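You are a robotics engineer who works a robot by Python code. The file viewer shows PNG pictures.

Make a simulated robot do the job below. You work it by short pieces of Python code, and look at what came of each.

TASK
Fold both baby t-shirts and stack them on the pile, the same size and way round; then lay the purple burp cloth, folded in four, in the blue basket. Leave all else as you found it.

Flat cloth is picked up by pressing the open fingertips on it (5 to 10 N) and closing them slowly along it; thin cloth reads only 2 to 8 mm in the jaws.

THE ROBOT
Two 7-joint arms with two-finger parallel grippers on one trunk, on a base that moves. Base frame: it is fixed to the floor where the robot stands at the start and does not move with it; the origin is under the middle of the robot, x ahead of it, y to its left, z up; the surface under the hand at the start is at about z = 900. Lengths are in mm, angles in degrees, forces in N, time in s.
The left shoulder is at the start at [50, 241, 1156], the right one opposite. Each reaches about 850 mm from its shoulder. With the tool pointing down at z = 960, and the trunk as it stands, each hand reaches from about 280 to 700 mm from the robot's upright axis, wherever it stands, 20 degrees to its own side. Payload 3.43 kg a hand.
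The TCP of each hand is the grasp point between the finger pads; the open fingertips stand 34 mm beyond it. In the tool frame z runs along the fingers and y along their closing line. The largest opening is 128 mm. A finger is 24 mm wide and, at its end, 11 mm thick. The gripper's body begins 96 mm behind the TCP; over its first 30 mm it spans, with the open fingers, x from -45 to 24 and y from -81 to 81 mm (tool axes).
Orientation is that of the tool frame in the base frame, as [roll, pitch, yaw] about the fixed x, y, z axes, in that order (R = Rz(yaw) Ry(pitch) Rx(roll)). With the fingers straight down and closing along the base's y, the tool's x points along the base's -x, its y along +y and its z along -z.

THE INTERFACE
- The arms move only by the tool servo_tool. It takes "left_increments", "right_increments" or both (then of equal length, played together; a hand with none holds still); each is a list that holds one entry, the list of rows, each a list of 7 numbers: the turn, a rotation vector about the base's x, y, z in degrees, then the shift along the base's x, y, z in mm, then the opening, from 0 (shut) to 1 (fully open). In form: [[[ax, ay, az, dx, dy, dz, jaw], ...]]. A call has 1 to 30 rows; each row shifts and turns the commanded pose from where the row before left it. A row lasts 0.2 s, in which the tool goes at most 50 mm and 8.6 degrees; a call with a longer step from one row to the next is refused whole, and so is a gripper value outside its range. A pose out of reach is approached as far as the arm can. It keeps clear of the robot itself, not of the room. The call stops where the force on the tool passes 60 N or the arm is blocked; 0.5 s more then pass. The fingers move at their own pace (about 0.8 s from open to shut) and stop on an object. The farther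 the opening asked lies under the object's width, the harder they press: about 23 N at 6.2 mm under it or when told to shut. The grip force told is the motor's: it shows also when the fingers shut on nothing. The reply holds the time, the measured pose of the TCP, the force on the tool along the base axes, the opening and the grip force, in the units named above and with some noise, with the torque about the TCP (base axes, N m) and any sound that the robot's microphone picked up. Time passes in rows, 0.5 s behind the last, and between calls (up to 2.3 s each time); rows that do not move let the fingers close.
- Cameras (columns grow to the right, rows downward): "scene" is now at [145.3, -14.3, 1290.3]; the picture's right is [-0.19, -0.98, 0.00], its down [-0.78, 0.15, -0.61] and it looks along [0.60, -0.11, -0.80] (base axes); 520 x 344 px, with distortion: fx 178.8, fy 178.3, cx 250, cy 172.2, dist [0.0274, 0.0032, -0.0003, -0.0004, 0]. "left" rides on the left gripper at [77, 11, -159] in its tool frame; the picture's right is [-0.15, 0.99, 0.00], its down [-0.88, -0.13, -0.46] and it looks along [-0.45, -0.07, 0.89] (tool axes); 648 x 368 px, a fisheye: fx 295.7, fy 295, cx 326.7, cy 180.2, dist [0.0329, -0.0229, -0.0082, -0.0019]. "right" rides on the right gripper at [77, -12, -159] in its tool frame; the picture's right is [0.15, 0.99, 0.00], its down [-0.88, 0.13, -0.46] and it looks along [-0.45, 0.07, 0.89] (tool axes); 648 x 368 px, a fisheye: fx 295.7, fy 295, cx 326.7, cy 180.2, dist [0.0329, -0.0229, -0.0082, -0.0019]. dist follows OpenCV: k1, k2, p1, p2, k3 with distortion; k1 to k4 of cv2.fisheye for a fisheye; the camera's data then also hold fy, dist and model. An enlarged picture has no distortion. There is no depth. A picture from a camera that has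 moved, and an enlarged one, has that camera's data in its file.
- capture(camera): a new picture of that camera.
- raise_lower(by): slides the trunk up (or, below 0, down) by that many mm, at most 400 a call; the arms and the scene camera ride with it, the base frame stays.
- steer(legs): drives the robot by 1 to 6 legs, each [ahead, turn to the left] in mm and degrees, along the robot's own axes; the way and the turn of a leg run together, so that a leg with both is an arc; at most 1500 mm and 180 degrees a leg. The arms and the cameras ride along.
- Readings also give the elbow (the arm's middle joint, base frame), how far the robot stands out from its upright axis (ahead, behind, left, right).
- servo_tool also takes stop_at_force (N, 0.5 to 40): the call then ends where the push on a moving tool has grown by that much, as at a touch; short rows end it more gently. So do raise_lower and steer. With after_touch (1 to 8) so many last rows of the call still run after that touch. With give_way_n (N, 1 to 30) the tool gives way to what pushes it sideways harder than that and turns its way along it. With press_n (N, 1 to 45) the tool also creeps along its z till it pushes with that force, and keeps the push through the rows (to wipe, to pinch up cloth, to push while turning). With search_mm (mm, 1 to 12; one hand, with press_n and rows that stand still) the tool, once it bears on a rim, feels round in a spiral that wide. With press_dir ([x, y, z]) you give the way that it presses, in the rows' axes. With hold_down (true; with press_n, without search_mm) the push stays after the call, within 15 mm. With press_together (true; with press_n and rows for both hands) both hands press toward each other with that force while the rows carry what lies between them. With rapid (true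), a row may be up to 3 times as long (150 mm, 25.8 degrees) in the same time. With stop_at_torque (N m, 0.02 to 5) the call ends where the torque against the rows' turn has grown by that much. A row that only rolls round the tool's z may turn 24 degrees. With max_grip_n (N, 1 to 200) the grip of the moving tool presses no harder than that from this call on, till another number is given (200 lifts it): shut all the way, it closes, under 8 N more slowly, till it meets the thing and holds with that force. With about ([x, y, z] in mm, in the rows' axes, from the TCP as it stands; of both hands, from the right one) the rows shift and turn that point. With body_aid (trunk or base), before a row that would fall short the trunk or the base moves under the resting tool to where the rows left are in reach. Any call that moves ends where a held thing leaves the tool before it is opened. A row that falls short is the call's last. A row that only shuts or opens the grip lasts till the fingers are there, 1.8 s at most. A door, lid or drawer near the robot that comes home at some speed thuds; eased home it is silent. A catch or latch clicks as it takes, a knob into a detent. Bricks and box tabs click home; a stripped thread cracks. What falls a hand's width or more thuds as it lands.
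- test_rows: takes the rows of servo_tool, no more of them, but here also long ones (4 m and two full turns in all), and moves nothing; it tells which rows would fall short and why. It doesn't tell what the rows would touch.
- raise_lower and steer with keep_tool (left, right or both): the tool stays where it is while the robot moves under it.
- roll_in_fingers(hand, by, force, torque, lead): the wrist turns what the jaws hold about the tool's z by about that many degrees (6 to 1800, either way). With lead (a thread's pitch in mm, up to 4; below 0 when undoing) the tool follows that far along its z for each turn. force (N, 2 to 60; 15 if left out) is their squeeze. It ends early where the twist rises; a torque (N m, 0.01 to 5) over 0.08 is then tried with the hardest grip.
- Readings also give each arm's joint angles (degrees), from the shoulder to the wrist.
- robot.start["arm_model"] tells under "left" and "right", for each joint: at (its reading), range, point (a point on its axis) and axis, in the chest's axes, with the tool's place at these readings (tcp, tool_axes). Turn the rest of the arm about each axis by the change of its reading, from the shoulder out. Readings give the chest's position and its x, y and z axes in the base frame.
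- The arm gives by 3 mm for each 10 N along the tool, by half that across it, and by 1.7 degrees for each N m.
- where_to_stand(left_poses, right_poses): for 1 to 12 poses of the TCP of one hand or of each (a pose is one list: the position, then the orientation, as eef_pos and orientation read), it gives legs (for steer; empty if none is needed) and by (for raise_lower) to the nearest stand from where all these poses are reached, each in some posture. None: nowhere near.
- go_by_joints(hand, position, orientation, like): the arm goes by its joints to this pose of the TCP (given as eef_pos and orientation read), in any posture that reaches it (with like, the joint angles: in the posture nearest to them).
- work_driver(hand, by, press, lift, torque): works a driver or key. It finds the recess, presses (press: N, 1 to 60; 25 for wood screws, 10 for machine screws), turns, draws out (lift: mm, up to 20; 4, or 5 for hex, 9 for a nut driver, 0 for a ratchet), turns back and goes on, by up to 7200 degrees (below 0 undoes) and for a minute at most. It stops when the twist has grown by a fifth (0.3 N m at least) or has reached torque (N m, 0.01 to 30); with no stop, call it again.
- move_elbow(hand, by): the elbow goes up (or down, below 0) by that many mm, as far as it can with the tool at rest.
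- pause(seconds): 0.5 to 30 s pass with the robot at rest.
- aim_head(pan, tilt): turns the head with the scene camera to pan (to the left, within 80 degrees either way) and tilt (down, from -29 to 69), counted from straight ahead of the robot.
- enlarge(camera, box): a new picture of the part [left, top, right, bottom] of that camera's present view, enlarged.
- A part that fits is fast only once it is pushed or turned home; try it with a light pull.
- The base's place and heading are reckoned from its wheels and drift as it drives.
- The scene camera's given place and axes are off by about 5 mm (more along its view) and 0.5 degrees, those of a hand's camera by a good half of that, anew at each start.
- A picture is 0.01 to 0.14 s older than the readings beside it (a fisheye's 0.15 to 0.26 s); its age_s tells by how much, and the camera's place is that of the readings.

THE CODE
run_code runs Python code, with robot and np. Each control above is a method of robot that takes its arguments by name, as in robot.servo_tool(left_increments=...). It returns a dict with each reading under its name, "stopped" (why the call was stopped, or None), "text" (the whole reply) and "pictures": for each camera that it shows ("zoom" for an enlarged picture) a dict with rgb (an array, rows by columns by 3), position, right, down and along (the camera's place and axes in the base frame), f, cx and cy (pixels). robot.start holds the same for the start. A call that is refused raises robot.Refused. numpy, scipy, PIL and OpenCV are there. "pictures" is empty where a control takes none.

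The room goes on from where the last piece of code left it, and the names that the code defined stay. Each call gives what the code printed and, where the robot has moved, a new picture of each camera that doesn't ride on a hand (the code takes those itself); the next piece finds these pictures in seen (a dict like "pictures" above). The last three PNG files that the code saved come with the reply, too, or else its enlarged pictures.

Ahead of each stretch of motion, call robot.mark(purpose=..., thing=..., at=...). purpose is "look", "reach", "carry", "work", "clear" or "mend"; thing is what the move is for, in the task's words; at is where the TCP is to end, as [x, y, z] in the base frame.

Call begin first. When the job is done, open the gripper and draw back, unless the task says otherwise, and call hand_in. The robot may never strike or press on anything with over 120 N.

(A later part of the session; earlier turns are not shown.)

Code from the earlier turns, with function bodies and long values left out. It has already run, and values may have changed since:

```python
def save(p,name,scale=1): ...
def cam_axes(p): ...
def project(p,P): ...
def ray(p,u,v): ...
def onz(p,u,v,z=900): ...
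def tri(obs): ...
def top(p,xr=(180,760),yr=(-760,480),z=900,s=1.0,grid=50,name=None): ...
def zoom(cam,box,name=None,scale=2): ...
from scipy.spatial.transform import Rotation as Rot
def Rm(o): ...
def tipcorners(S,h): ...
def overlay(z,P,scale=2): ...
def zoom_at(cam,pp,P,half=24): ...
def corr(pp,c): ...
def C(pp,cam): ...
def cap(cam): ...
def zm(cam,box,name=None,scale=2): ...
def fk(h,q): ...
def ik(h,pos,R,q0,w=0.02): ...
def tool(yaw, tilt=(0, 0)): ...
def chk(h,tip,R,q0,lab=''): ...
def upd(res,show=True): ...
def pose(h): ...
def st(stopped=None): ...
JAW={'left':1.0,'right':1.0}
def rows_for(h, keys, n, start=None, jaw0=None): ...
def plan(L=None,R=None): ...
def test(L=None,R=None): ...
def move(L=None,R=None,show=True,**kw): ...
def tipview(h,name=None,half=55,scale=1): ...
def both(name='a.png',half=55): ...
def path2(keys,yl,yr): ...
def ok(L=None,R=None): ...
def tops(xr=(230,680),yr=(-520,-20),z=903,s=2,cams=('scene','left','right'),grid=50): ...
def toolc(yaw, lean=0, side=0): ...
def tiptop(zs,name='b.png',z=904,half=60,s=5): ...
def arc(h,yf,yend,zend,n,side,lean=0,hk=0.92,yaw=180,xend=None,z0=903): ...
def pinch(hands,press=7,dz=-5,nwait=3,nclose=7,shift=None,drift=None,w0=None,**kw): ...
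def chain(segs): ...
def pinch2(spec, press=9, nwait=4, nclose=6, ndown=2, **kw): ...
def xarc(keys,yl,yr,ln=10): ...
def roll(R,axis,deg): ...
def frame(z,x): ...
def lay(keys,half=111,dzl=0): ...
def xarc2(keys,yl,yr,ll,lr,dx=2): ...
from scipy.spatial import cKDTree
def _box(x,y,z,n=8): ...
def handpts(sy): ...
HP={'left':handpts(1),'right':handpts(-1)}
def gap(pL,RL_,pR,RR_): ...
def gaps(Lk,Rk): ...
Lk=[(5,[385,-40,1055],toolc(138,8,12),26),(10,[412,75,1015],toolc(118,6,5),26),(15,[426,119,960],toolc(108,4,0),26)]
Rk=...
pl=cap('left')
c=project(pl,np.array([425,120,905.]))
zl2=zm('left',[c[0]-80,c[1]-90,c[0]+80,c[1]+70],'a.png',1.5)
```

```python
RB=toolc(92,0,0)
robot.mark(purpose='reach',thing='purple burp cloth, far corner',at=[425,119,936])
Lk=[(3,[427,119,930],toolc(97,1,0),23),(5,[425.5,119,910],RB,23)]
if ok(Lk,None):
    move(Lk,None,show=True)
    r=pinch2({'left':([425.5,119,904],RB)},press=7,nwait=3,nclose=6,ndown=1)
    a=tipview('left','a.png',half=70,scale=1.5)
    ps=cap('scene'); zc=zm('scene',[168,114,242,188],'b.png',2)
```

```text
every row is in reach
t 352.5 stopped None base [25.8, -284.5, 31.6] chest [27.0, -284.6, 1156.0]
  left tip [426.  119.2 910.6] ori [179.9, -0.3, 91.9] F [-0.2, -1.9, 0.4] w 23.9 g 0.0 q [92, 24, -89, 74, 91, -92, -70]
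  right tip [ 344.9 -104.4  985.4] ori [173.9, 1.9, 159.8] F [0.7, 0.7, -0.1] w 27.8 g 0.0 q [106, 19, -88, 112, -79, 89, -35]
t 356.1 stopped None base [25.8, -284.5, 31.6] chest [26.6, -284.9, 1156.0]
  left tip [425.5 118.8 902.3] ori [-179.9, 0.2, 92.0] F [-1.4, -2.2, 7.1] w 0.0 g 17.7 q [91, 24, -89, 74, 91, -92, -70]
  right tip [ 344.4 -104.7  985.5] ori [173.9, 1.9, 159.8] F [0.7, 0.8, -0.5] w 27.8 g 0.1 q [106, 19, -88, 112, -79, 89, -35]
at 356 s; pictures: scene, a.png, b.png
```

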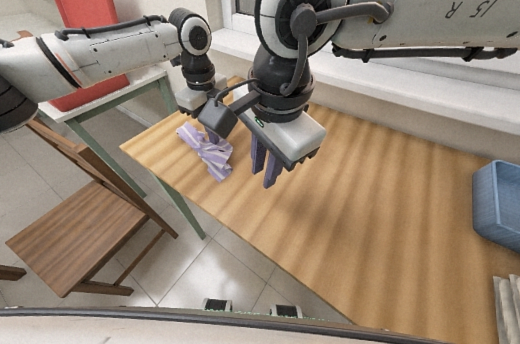

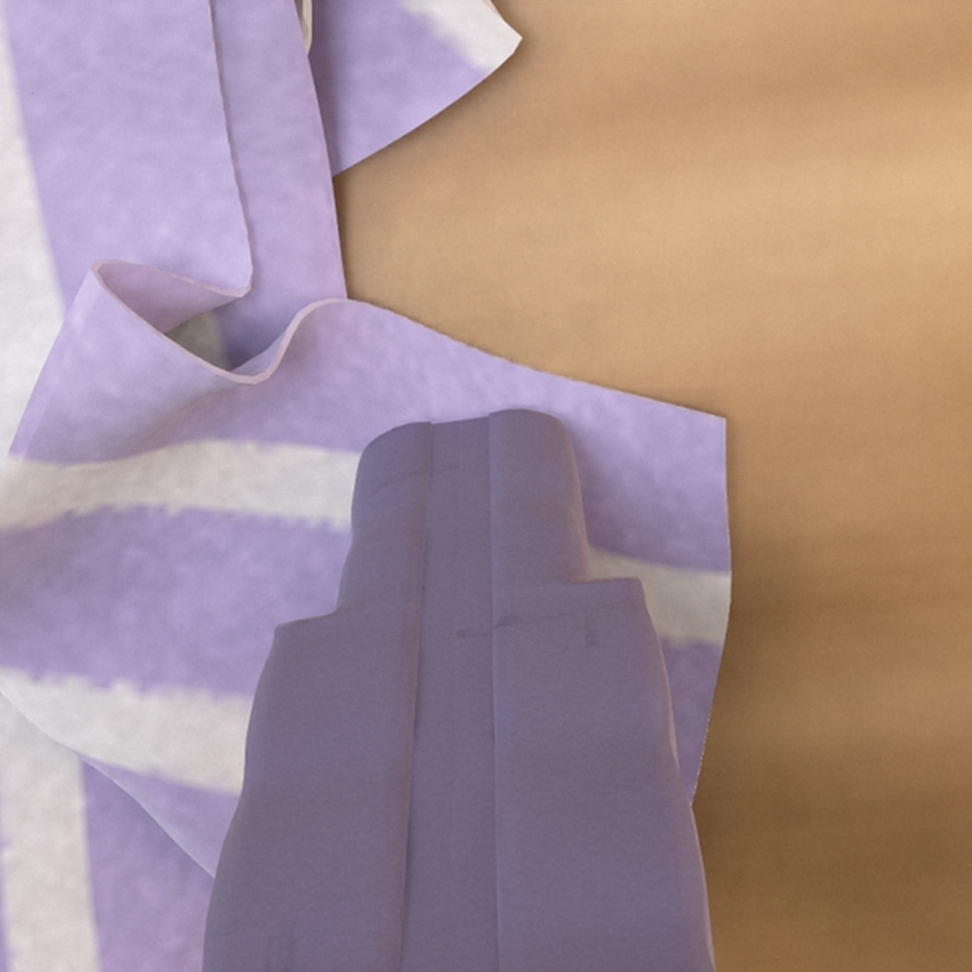

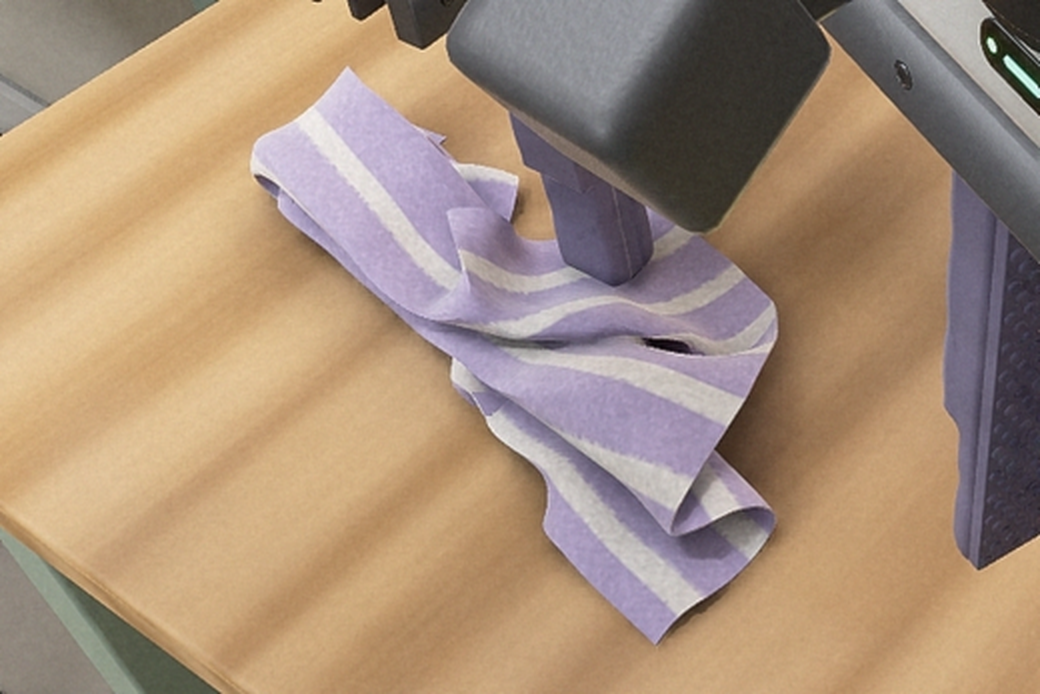

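```python
robot.mark(purpose='mend',thing='purple burp cloth, far corner',at=[432,119,952])
r=move([(2,[427,119,914],RB,4),(5,[433,120,918],RB,27)],None)
pl=cap('left'); c=project(pl,np.array([430,120,905.])); zl2=zm('left',[c[0]-70,c[1]-70,c[0]+70,c[1]+70],'a.png',1.5)
tiptop({'left':zl2},'b.png',z=902,half=50,s=7)
```

```text
t 357.4 stopped None base [25.8, -284.5, 31.6] chest [27.1, -284.6, 1156.0]
  left tip [433.1 119.6 914.4] ori [-179.8, 0.3, 92.1] F [-0.9, -0.5, 1.7] w 26.9 g 0.1 q [92, 23, -88, 71, 91, -93, -71]
  right tip [ 344.9 -104.5  985.3] ori [174.0, 1.9, 159.8] F [0.4, 0.4, -1.1] w 27.8 g 0.1 q [106, 19, -88, 112, -79, 89, -35]
at 357 s; pictures: scene, a.png, b.png
```

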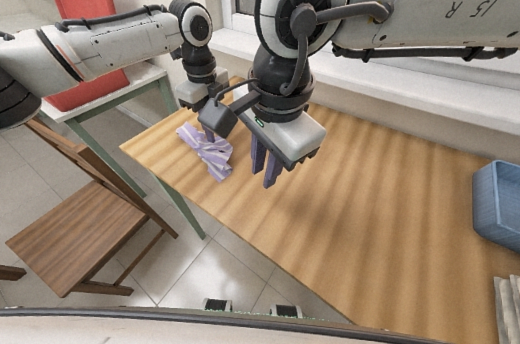

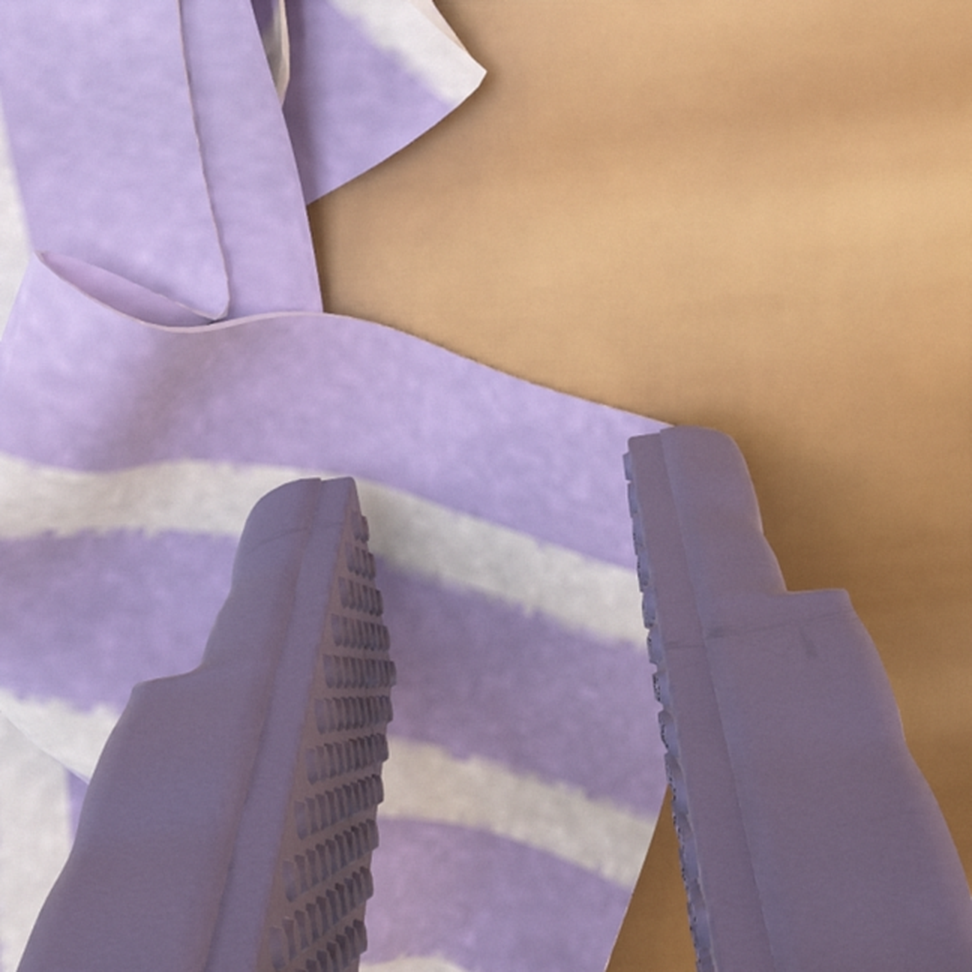

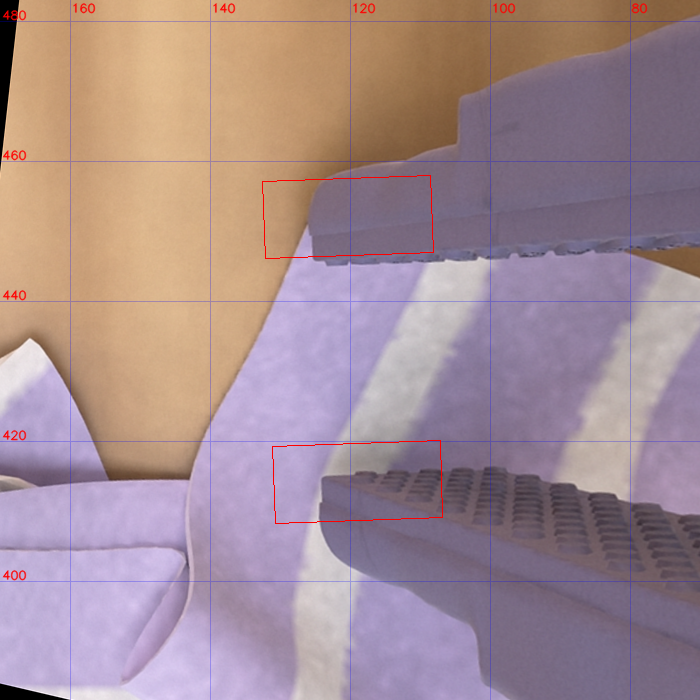

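```python
RB=toolc(83,0,-0.8)
robot.mark(purpose='mend',thing='purple burp cloth, far corner',at=[435,114,936])
move([(3,[435,114,908],RB,23)],None,show=False)
r=pinch2({'left':([435,114,903],RB)},press=9,nwait=4,nclose=7,ndown=1)
a=tipview('left','a.png',half=70,scale=1.5)
ps=cap('scene'); zc=zm('scene',[168,114,242,188],'b.png',2)
```

```text
t 362.4 stopped stopped in row 11 (left hand): the held thing left the tool; the commanded pose is now the measured one base [25.8, -284.5, 31.6] chest [26.9, -284.7, 1155.9]
  left tip [435.5 113.3 902.5] ori [-179.6, -0.2, 83.0] F [-0.5, -1.2, 1.6] w 6.9 g 0.1 q [91, 22, -88, 71, 90, -93, -80]
  right tip [ 344.7 -104.6  985.4] ori [174.0, 1.9, 159.8] F [0.2, 0.5, -1.2] w 27.8 g 0.0 q [106, 19, -88, 112, -79, 89, -35]
at 362 s; pictures: scene, a.png, b.png
```

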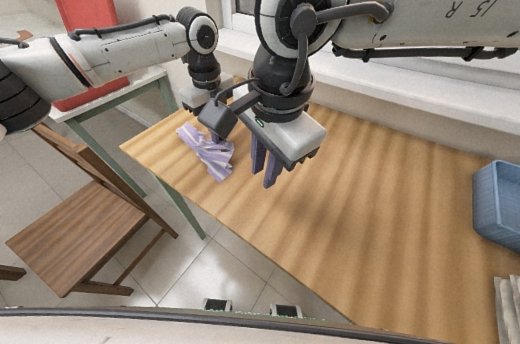

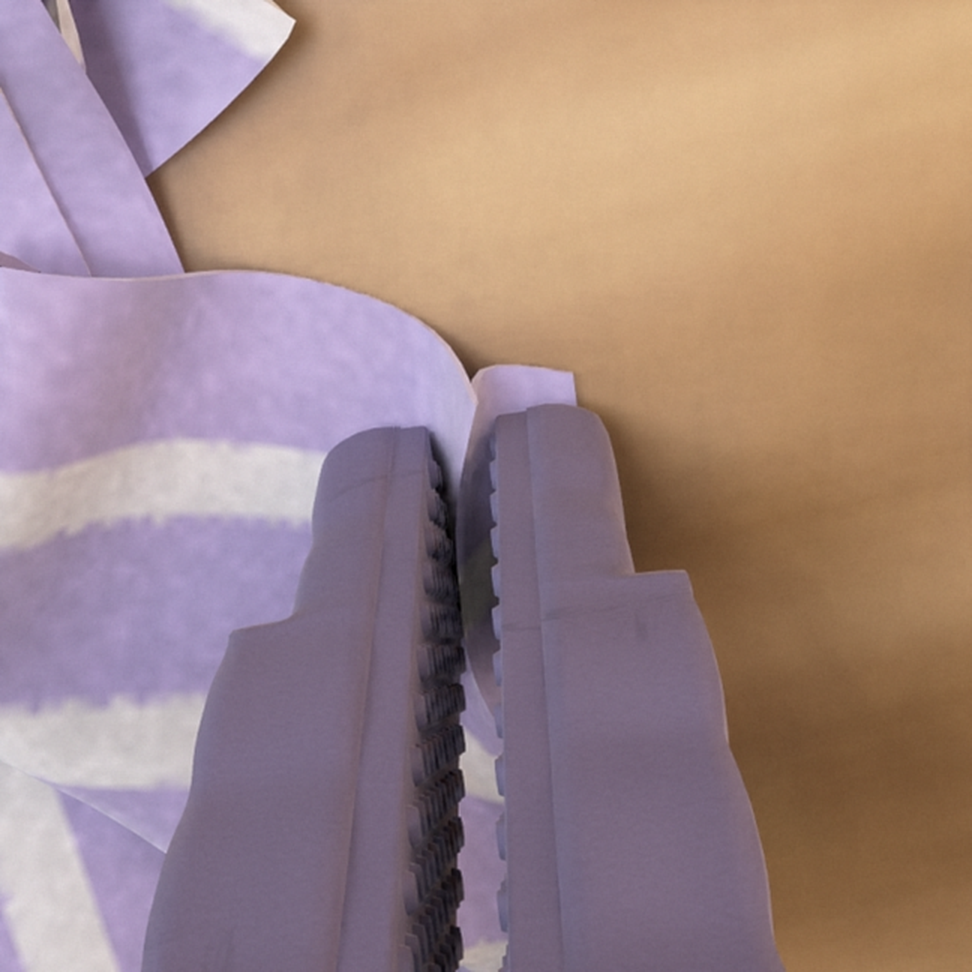

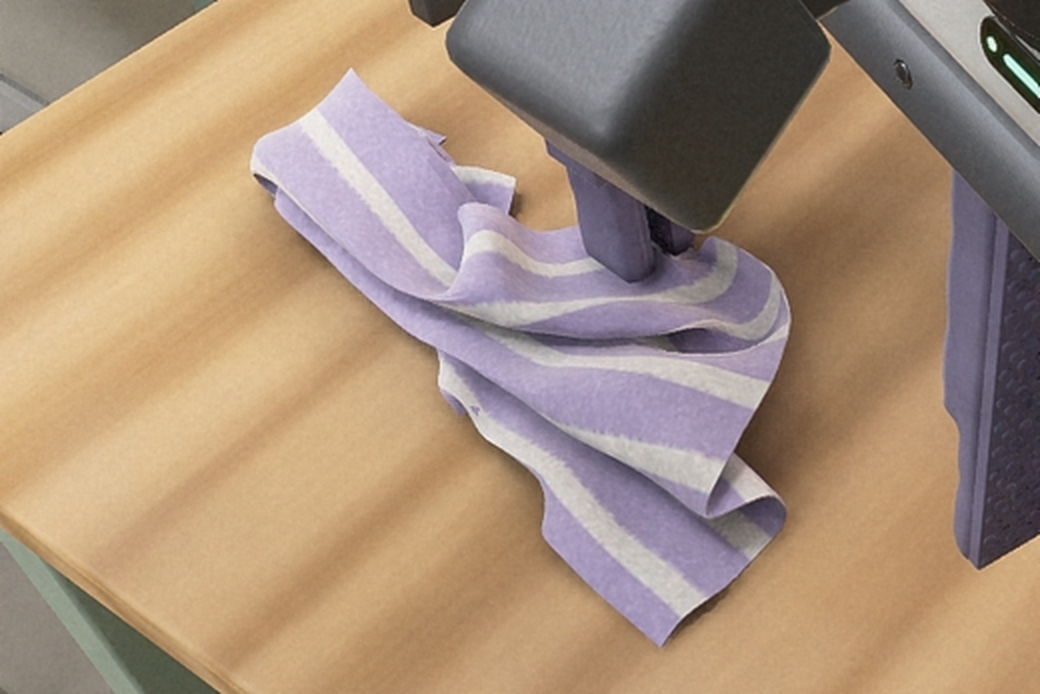

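```python
r=robot.servo_tool(left_increments=[[[0,0,0,0,0,0,0],[0,0,0,0,0,0,0]]]); JAW['left']=0; upd(r,True)
a=tipview('left','a.png',half=70,scale=1.5)
pr=cap('right'); c=project(pr,np.array([335,20,905.])); print(c); zr=zm('right',[c[0]-60,max(0,c[1]-60),c[0]+60,c[1]+60],'b.png',1.5)
top(zr,xr=(290,400),yr=(-30,90),z=902,s=6,grid=10,name='c.png')
```

```text
t 363.4 stopped None base [25.8, -284.5, 31.6] chest [26.9, -284.7, 1156.0]
  left tip [435.5 113.2 902.4] ori [-179.6, -0.2, 83.0] F [-0.3, -1.1, 3.1] w 2.1 g 22.9 q [91, 22, -88, 71, 90, -93, -80]
  right tip [ 344.7 -104.6  985.4] ori [174.0, 1.9, 159.8] F [0.3, 0.5, -1.2] w 27.8 g 0.0 q [106, 19, -88, 112, -79, 89, -35]
[442.3   82.67]
at 363 s; pictures: scene, a.png, b.png, c.png
```

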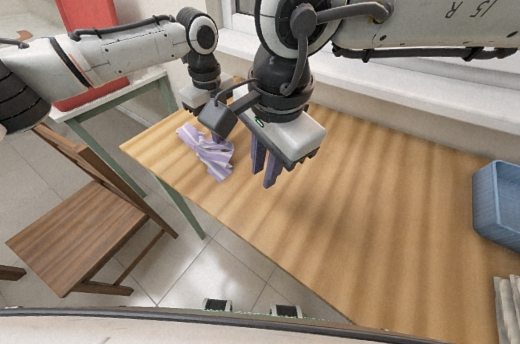

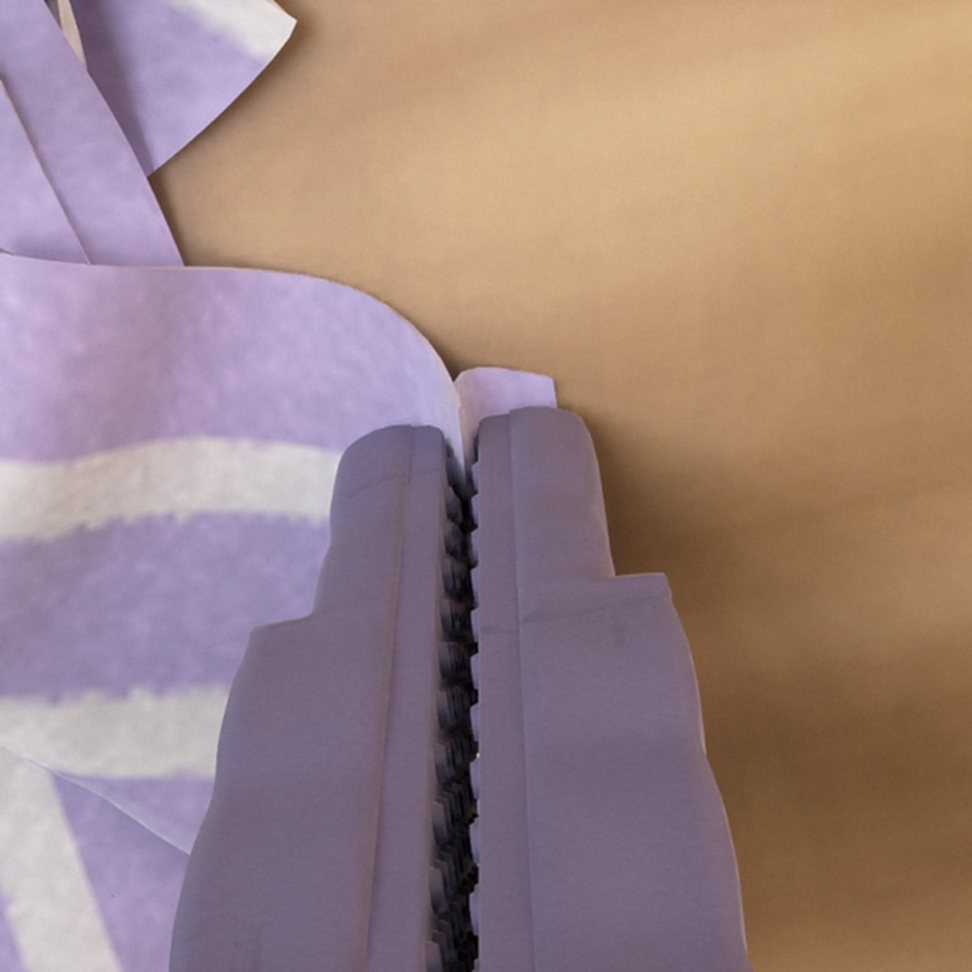

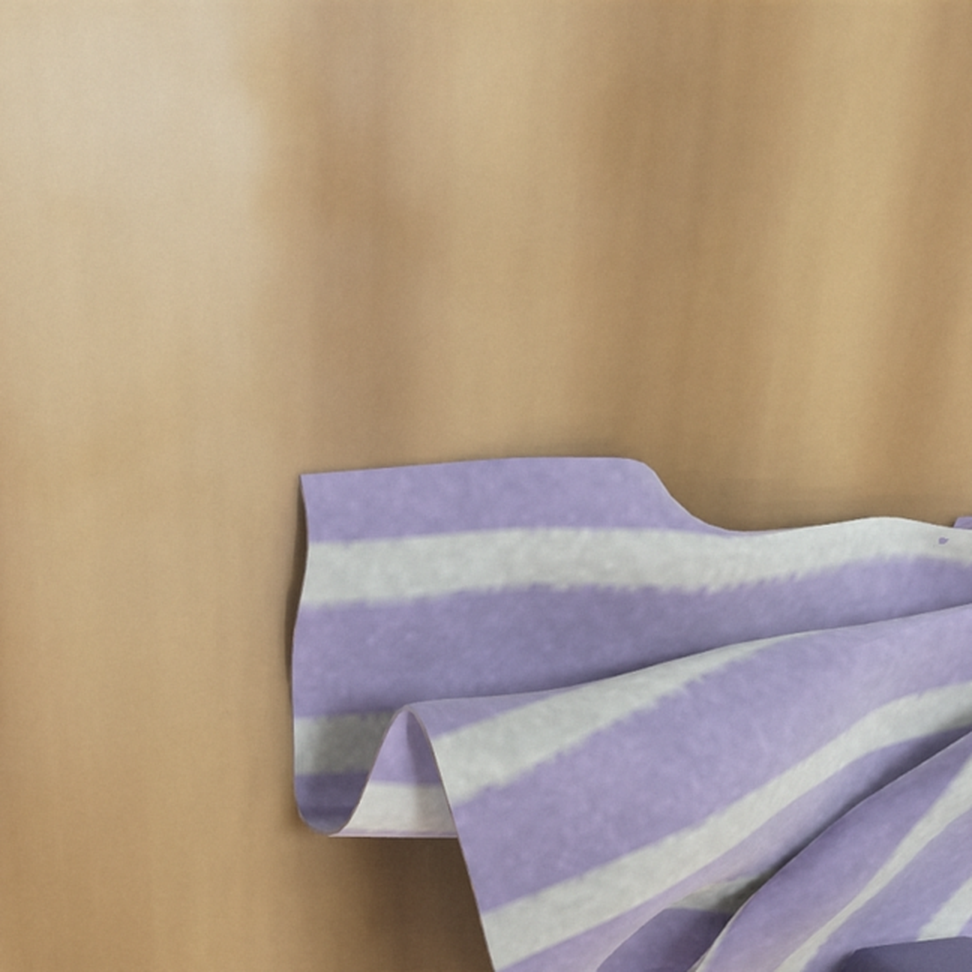

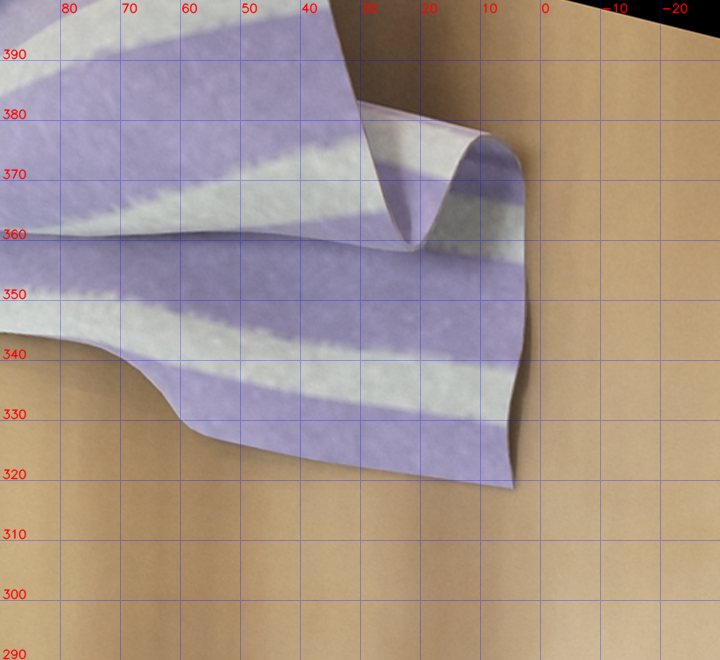

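```python
RA=toolc(175,0,0.8)
Lk=[(3,[437,115,925],toolc(82,12,0),0),(7,[442,120,948],toolc(80,30,0),0)]
Rk=[(4,[338,-60,975],toolc(166,2,4),23),(8,[334,10,945],toolc(173,0,1),23),(11,[333.5,24.5,915],RA,23)]
print(gaps(Lk,Rk)); print(gap([442,120,948],toolc(80,30,0),[333.5,24.5,902],RA)); print(ok(Lk,Rk))
```

```text
[113, 117, 118, 116, 111, 100, 85, 71, 64, 59, 56]
55.963123188779036
every row is in reach
True
at 363 s; pictures: scene
```

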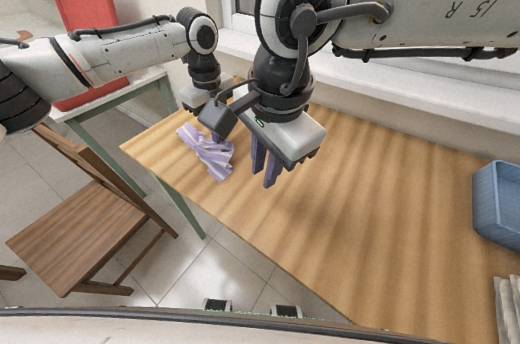

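```python
robot.mark(purpose='reach',thing='purple burp cloth, near corner',at=[333,24,949])
r=move(Lk,Rk)
zr=tipview('right','a.png',half=70,scale=1.5)
tiptop({'right':zr},'b.png',z=902,half=50,s=7)
```

```text
t 366.0 stopped None base [25.8, -284.5, 31.6] chest [27.1, -284.5, 1156.0]
  left tip [442.1 120.3 947. ] ori [-179.9, 29.9, 79.9] F [-1.9, -0.5, 1.9] w 2.1 g 22.8 q [90, 10, -78, 24, 106, -108, -113]
  right tip [333.7  25.  914. ] ori [179.2, 0.0, 175.2] F [1.3, 0.2, 1.3] w 21.9 g 0.0 q [97, -5, -93, 76, -83, 88, -63]
at 366 s; pictures: scene, a.png, b.png
```

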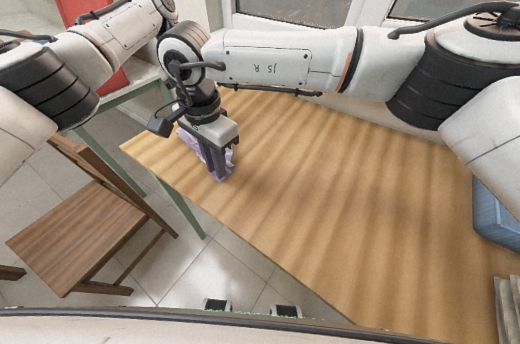

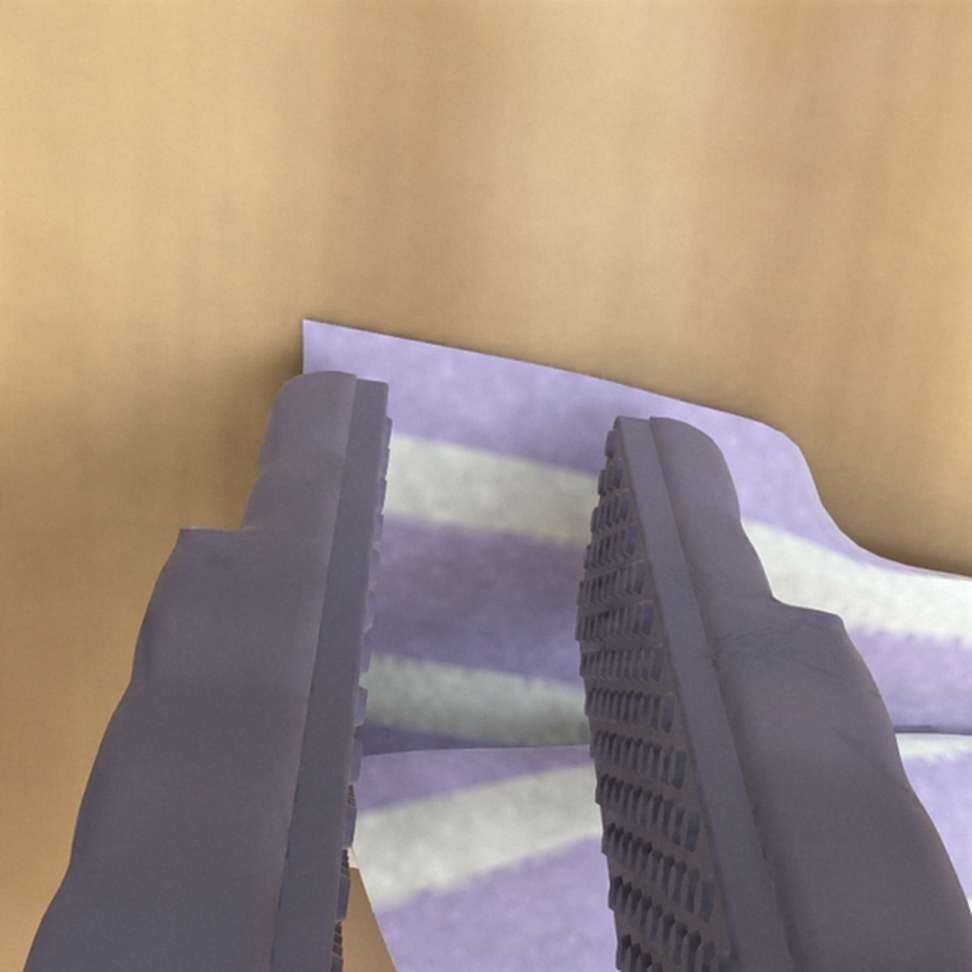

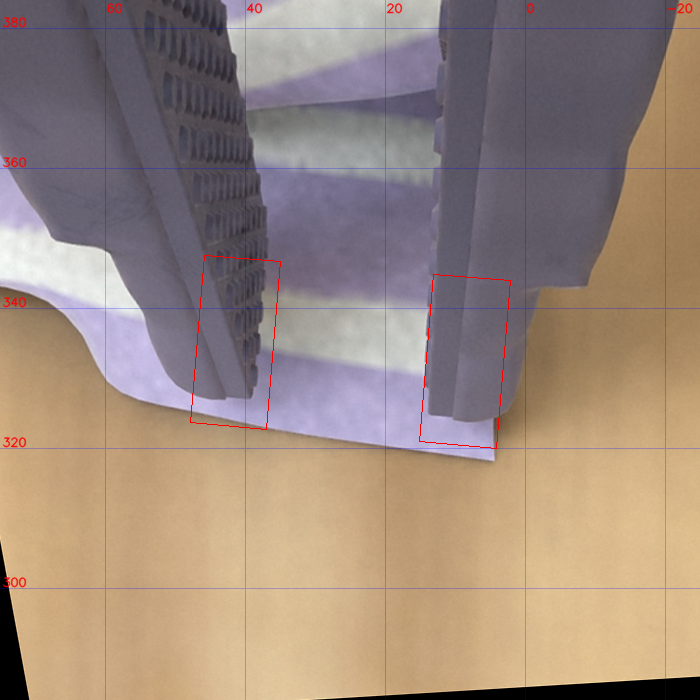

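```python
def pinch3(spec,press=9,nwait=4,ndown=2,step=3.6,**kw):
    a={}; n=max(int(np.ceil((JAW[h]*128-12.5)/step)) for h in spec)
    for h,(pp,R) in spec.items():
        w=JAW[h]*128; rows=rows_for(h,[(ndown,pp,R,None)],ndown)
        ws=list(np.linspace(w,12.5,n+1)[1:])+[0,0]
        rows+=[[0,0,0,0,0,0,w/128]]*nwait+[[0,0,0,0,0,0,float(x)/128] for x in ws]
        a[h+'_increments']=[rows]; JAW[h]=0
    res=robot.servo_tool(**a,press_n=press,**kw); upd(res); return res
robot.mark(purpose='reach',thing='purple burp cloth, near corner',at=[333,24,936])
r=pinch3({'right':([333.5,24,903],RA)},press=9,nwait=4,ndown=2)
a,b=both('a.png',half=70)
```

```text
t 368.7 stopped None base [25.8, -284.5, 31.6] chest [26.6, -285.1, 1156.0]
  left tip [442.3 120.2 947.9] ori [-180.0, 29.8, 79.8] F [-1.5, -0.9, 1.3] w 2.1 g 23.5 q [90, 10, -78, 23, 106, -108, -114]
  right tip [333.2  23.3 901.2] ori [179.3, 0.0, 174.8] F [-0.4, -1.3, 8.9] w 0.0 g 18.2 q [96, -5, -94, 76, -84, 86, -62]
at 369 s; pictures: scene, a.png
```

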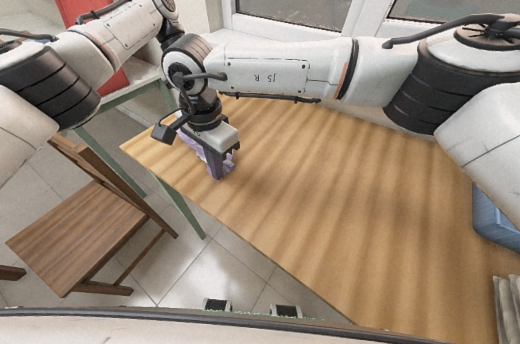

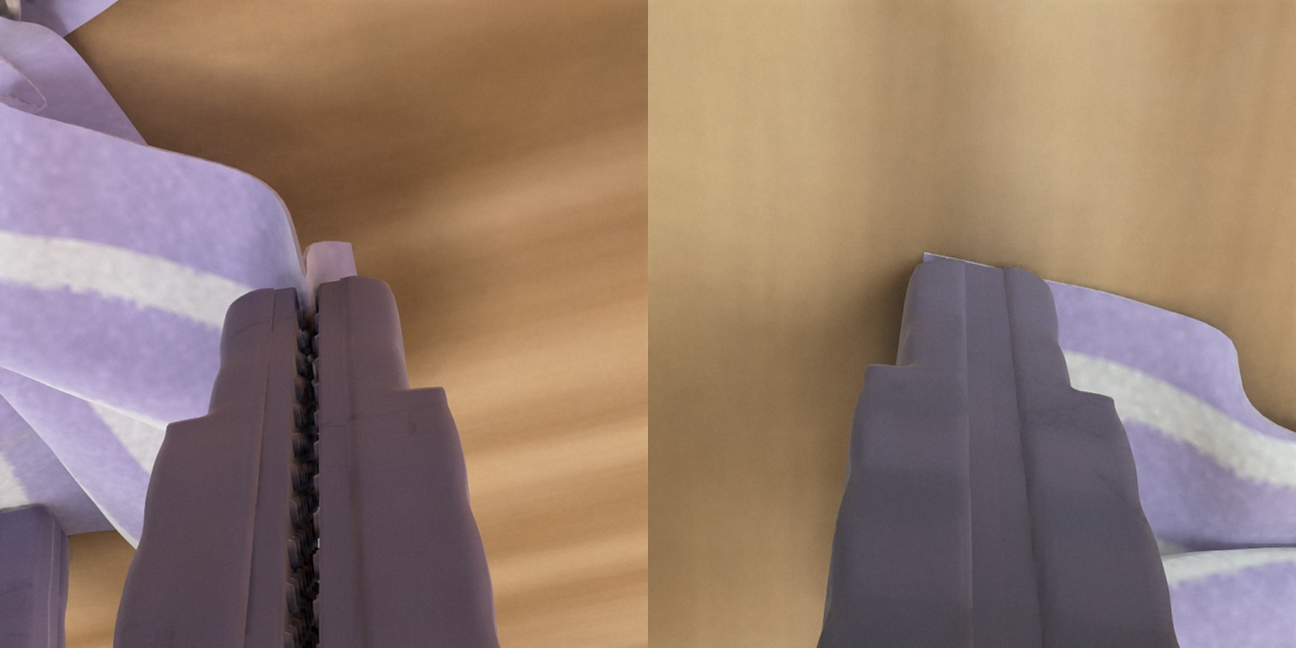

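```python
RA=toolc(175,0,0)
robot.mark(purpose='mend',thing='purple burp cloth, near corner',at=[335,35,946])
r=move(None,[(2,[333.5,25,912],RA,4),(5,[335,35,913],RA,27)])
zr=tipview('right','a.png',half=70,scale=1.5)
tiptop({'right':zr},'b.png',z=902,half=50,s=7)
```

```text
t 370.0 stopped None base [25.8, -284.5, 31.6] chest [27.0, -284.6, 1156.0]
  left tip [442.6 120.5 947.7] ori [-179.9, 29.9, 79.8] F [-1.5, 0.4, 2.1] w 2.1 g 22.5 q [90, 10, -78, 23, 106, -108, -114]
  right tip [334.7  35.  909.6] ori [-179.9, -0.1, 175.3] F [0.4, 0.1, -0.2] w 26.9 g 0.0 q [96, -8, -93, 71, -83, 88, -65]
at 370 s; pictures: scene, a.png, b.png
```

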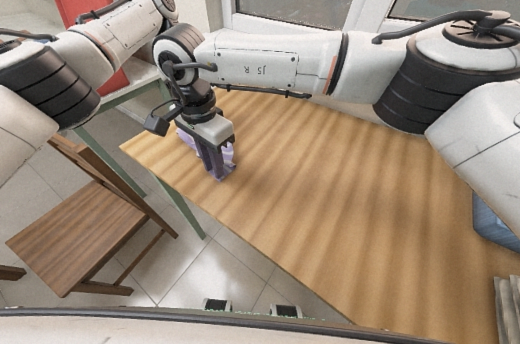

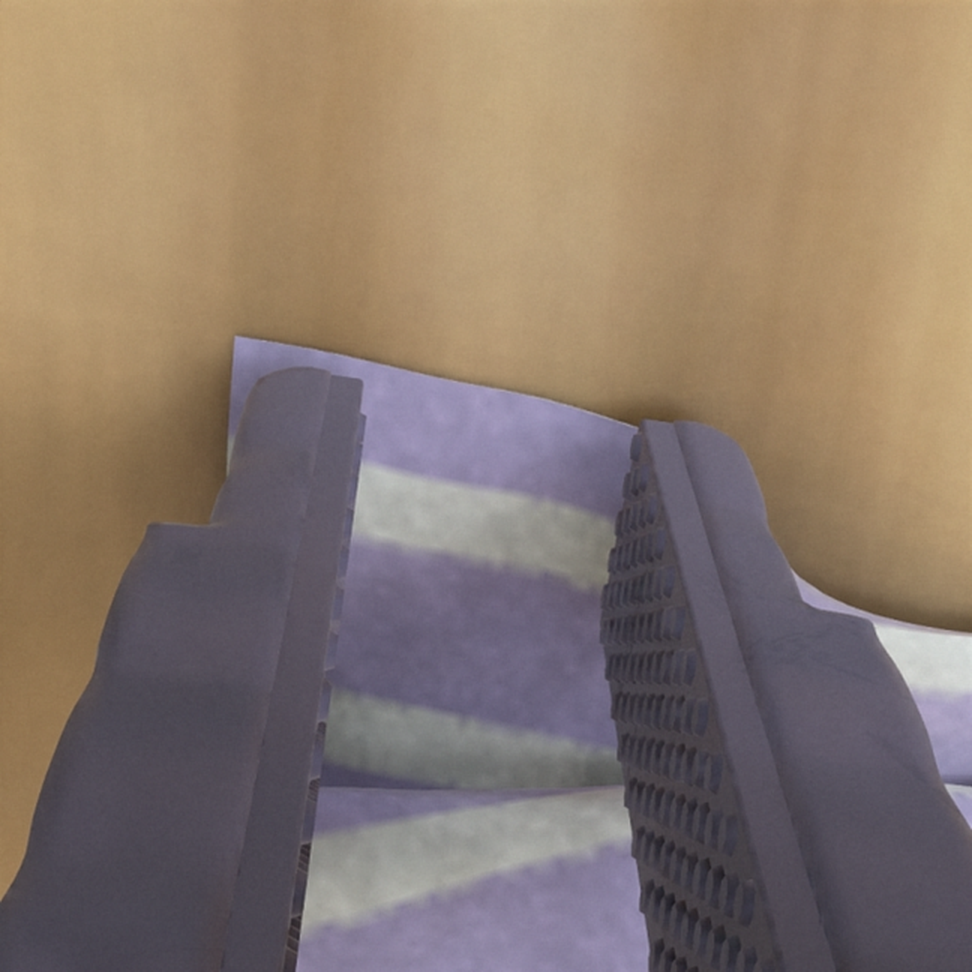

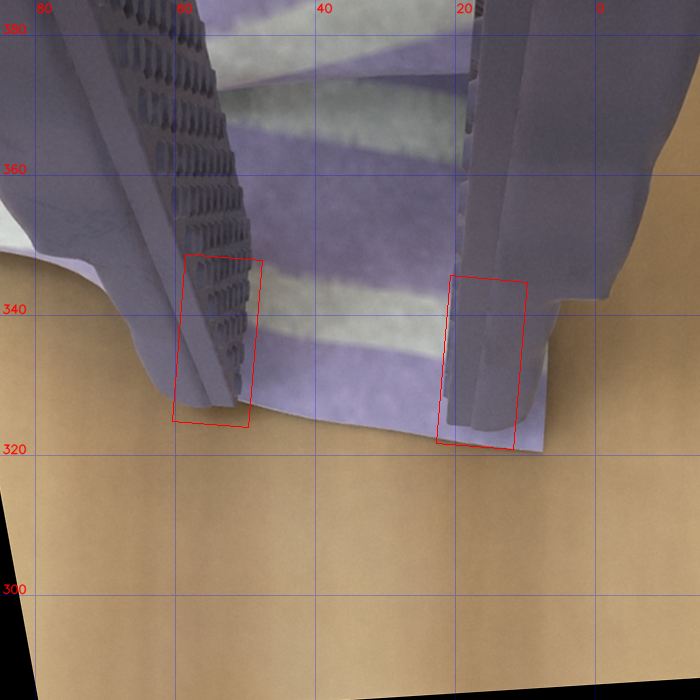

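```python
RA=toolc(175,0,0.1)
robot.mark(purpose='mend',thing='purple burp cloth, near corner',at=[337,30,936])
r=pinch3({'right':([337,30,903],RA)},press=10,nwait=6,ndown=2,step=3.0)
a,b=both('a.png',half=70)
```

```text
t 374.2 stopped None base [25.8, -284.5, 31.6] chest [26.7, -285.0, 1156.0]
  left tip [442.3 120.2 947.9] ori [-180.0, 29.9, 79.8] F [-0.1, -0.7, 2.1] w 2.1 g 22.5 q [90, 10, -78, 23, 106, -108, -114]
  right tip [337.2  30.1 901.2] ori [179.7, 0.1, 174.6] F [1.7, 0.7, 10.4] w 0.0 g 18.0 q [95, -7, -94, 73, -84, 87, -64]
at 374 s; pictures: scene, a.png
```

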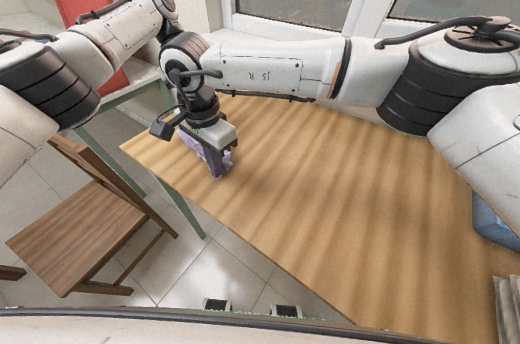

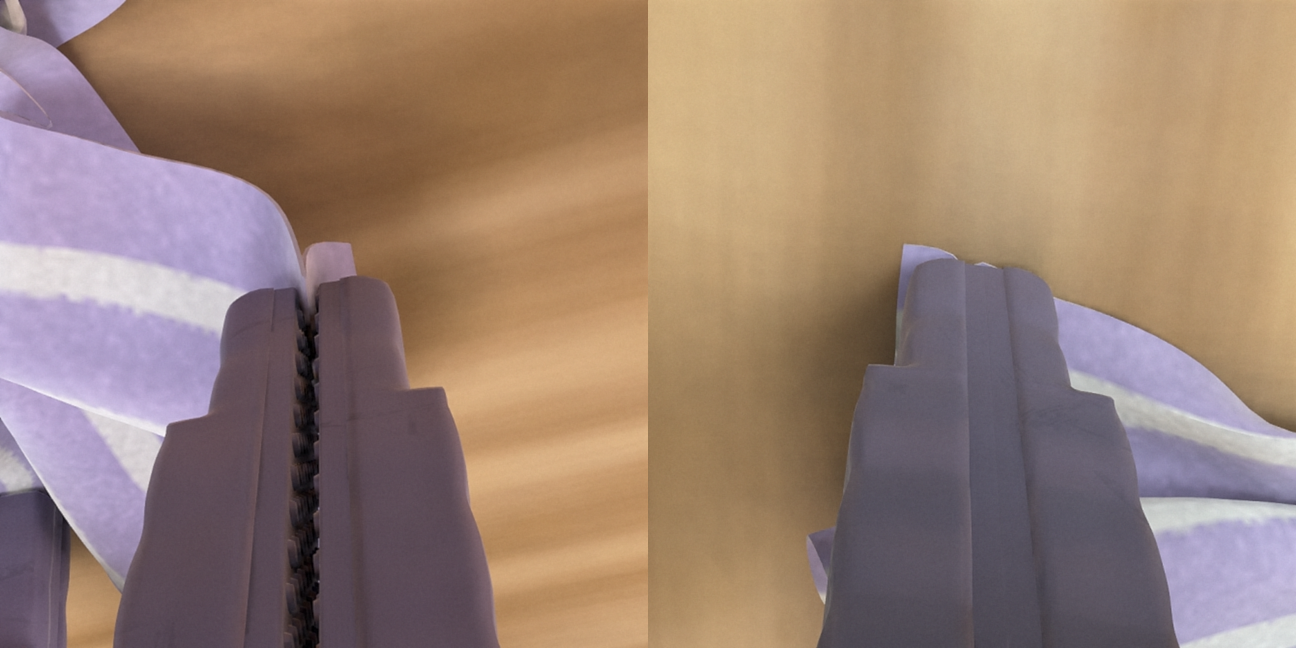

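```python
ps=cap('scene'); c=project(ps,pose('right')[0]); zc=zm('scene',[c[0]-22,c[1]-20,c[0]+22,c[1]+12],'a.png',1.8)
pl=cap('left'); c=project(pl,pose('right')[0]); print(c); zl=zm('left',[c[0]-35,c[1]-35,c[0]+35,c[1]+35],'b.png',1.4)
zr=tipview('right','c.png',half=35,scale=1.4)
```

```text
[260.65 190.16]
at 374 s; pictures: a.png, b.png, c.png
```

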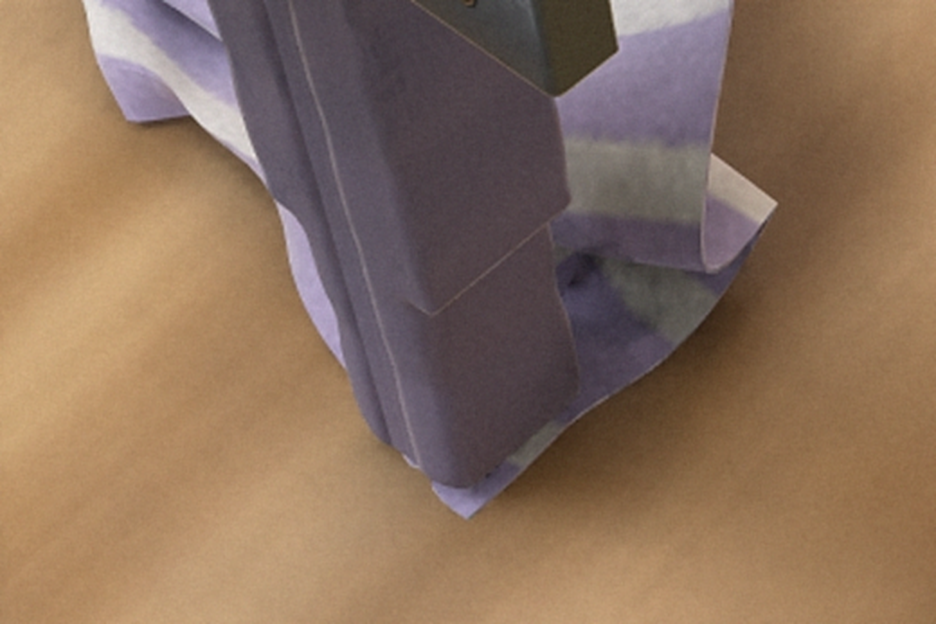

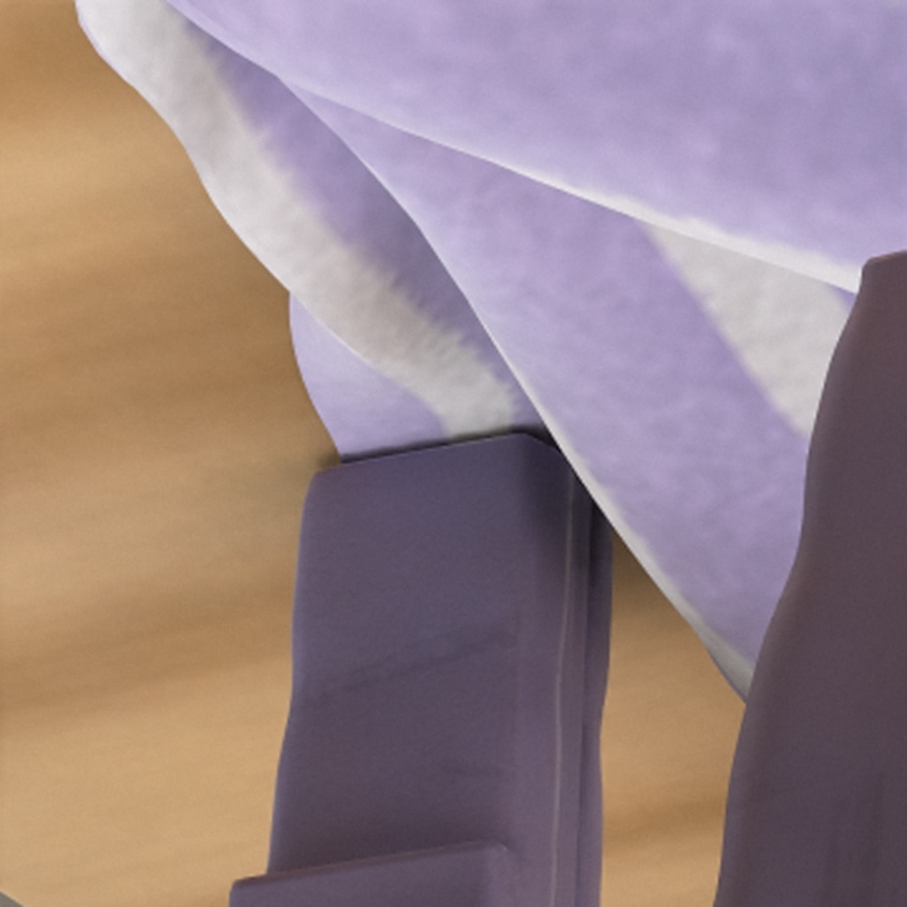

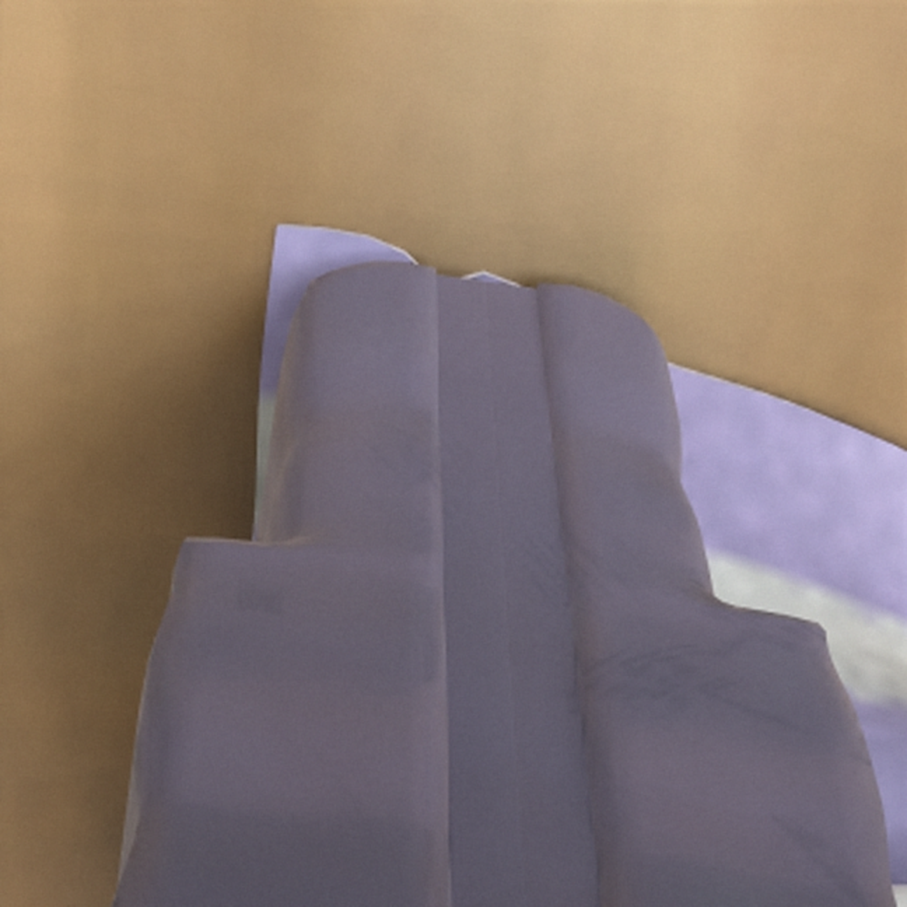

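```python
robot.mark(purpose='mend',thing='purple burp cloth, near corner',at=[337,31,950])
r=move(None,[(3,[337,31,917],RA,0)])
ps=cap('scene'); c=project(ps,pose('right')[0]); zc=zm('scene',[c[0]-30,c[1]-25,c[0]+30,c[1]+18],'a.png',1.8)
zr=tipview('right','b.png',half=70,scale=1.5)
tiptop({'right':zr},'c.png',z=902,half=50,s=7)
```

```text
t 375.2 stopped None base [25.8, -284.5, 31.6] chest [27.0, -284.6, 1155.9]
  left tip [442.7 120.5 947.8] ori [-180.0, 29.9, 79.8] F [-0.5, -0.5, 0.9] w 2.1 g 23.5 q [90, 10, -78, 23, 106, -108, -114]
  right tip [337.5  31.3 912.4] ori [179.9, 0.0, 175.1] F [0.7, 0.4, -2.2] w 0.0 g 18.3 q [96, -7, -93, 72, -83, 88, -64]
at 375 s; pictures: scene, a.png, b.png, c.png
```

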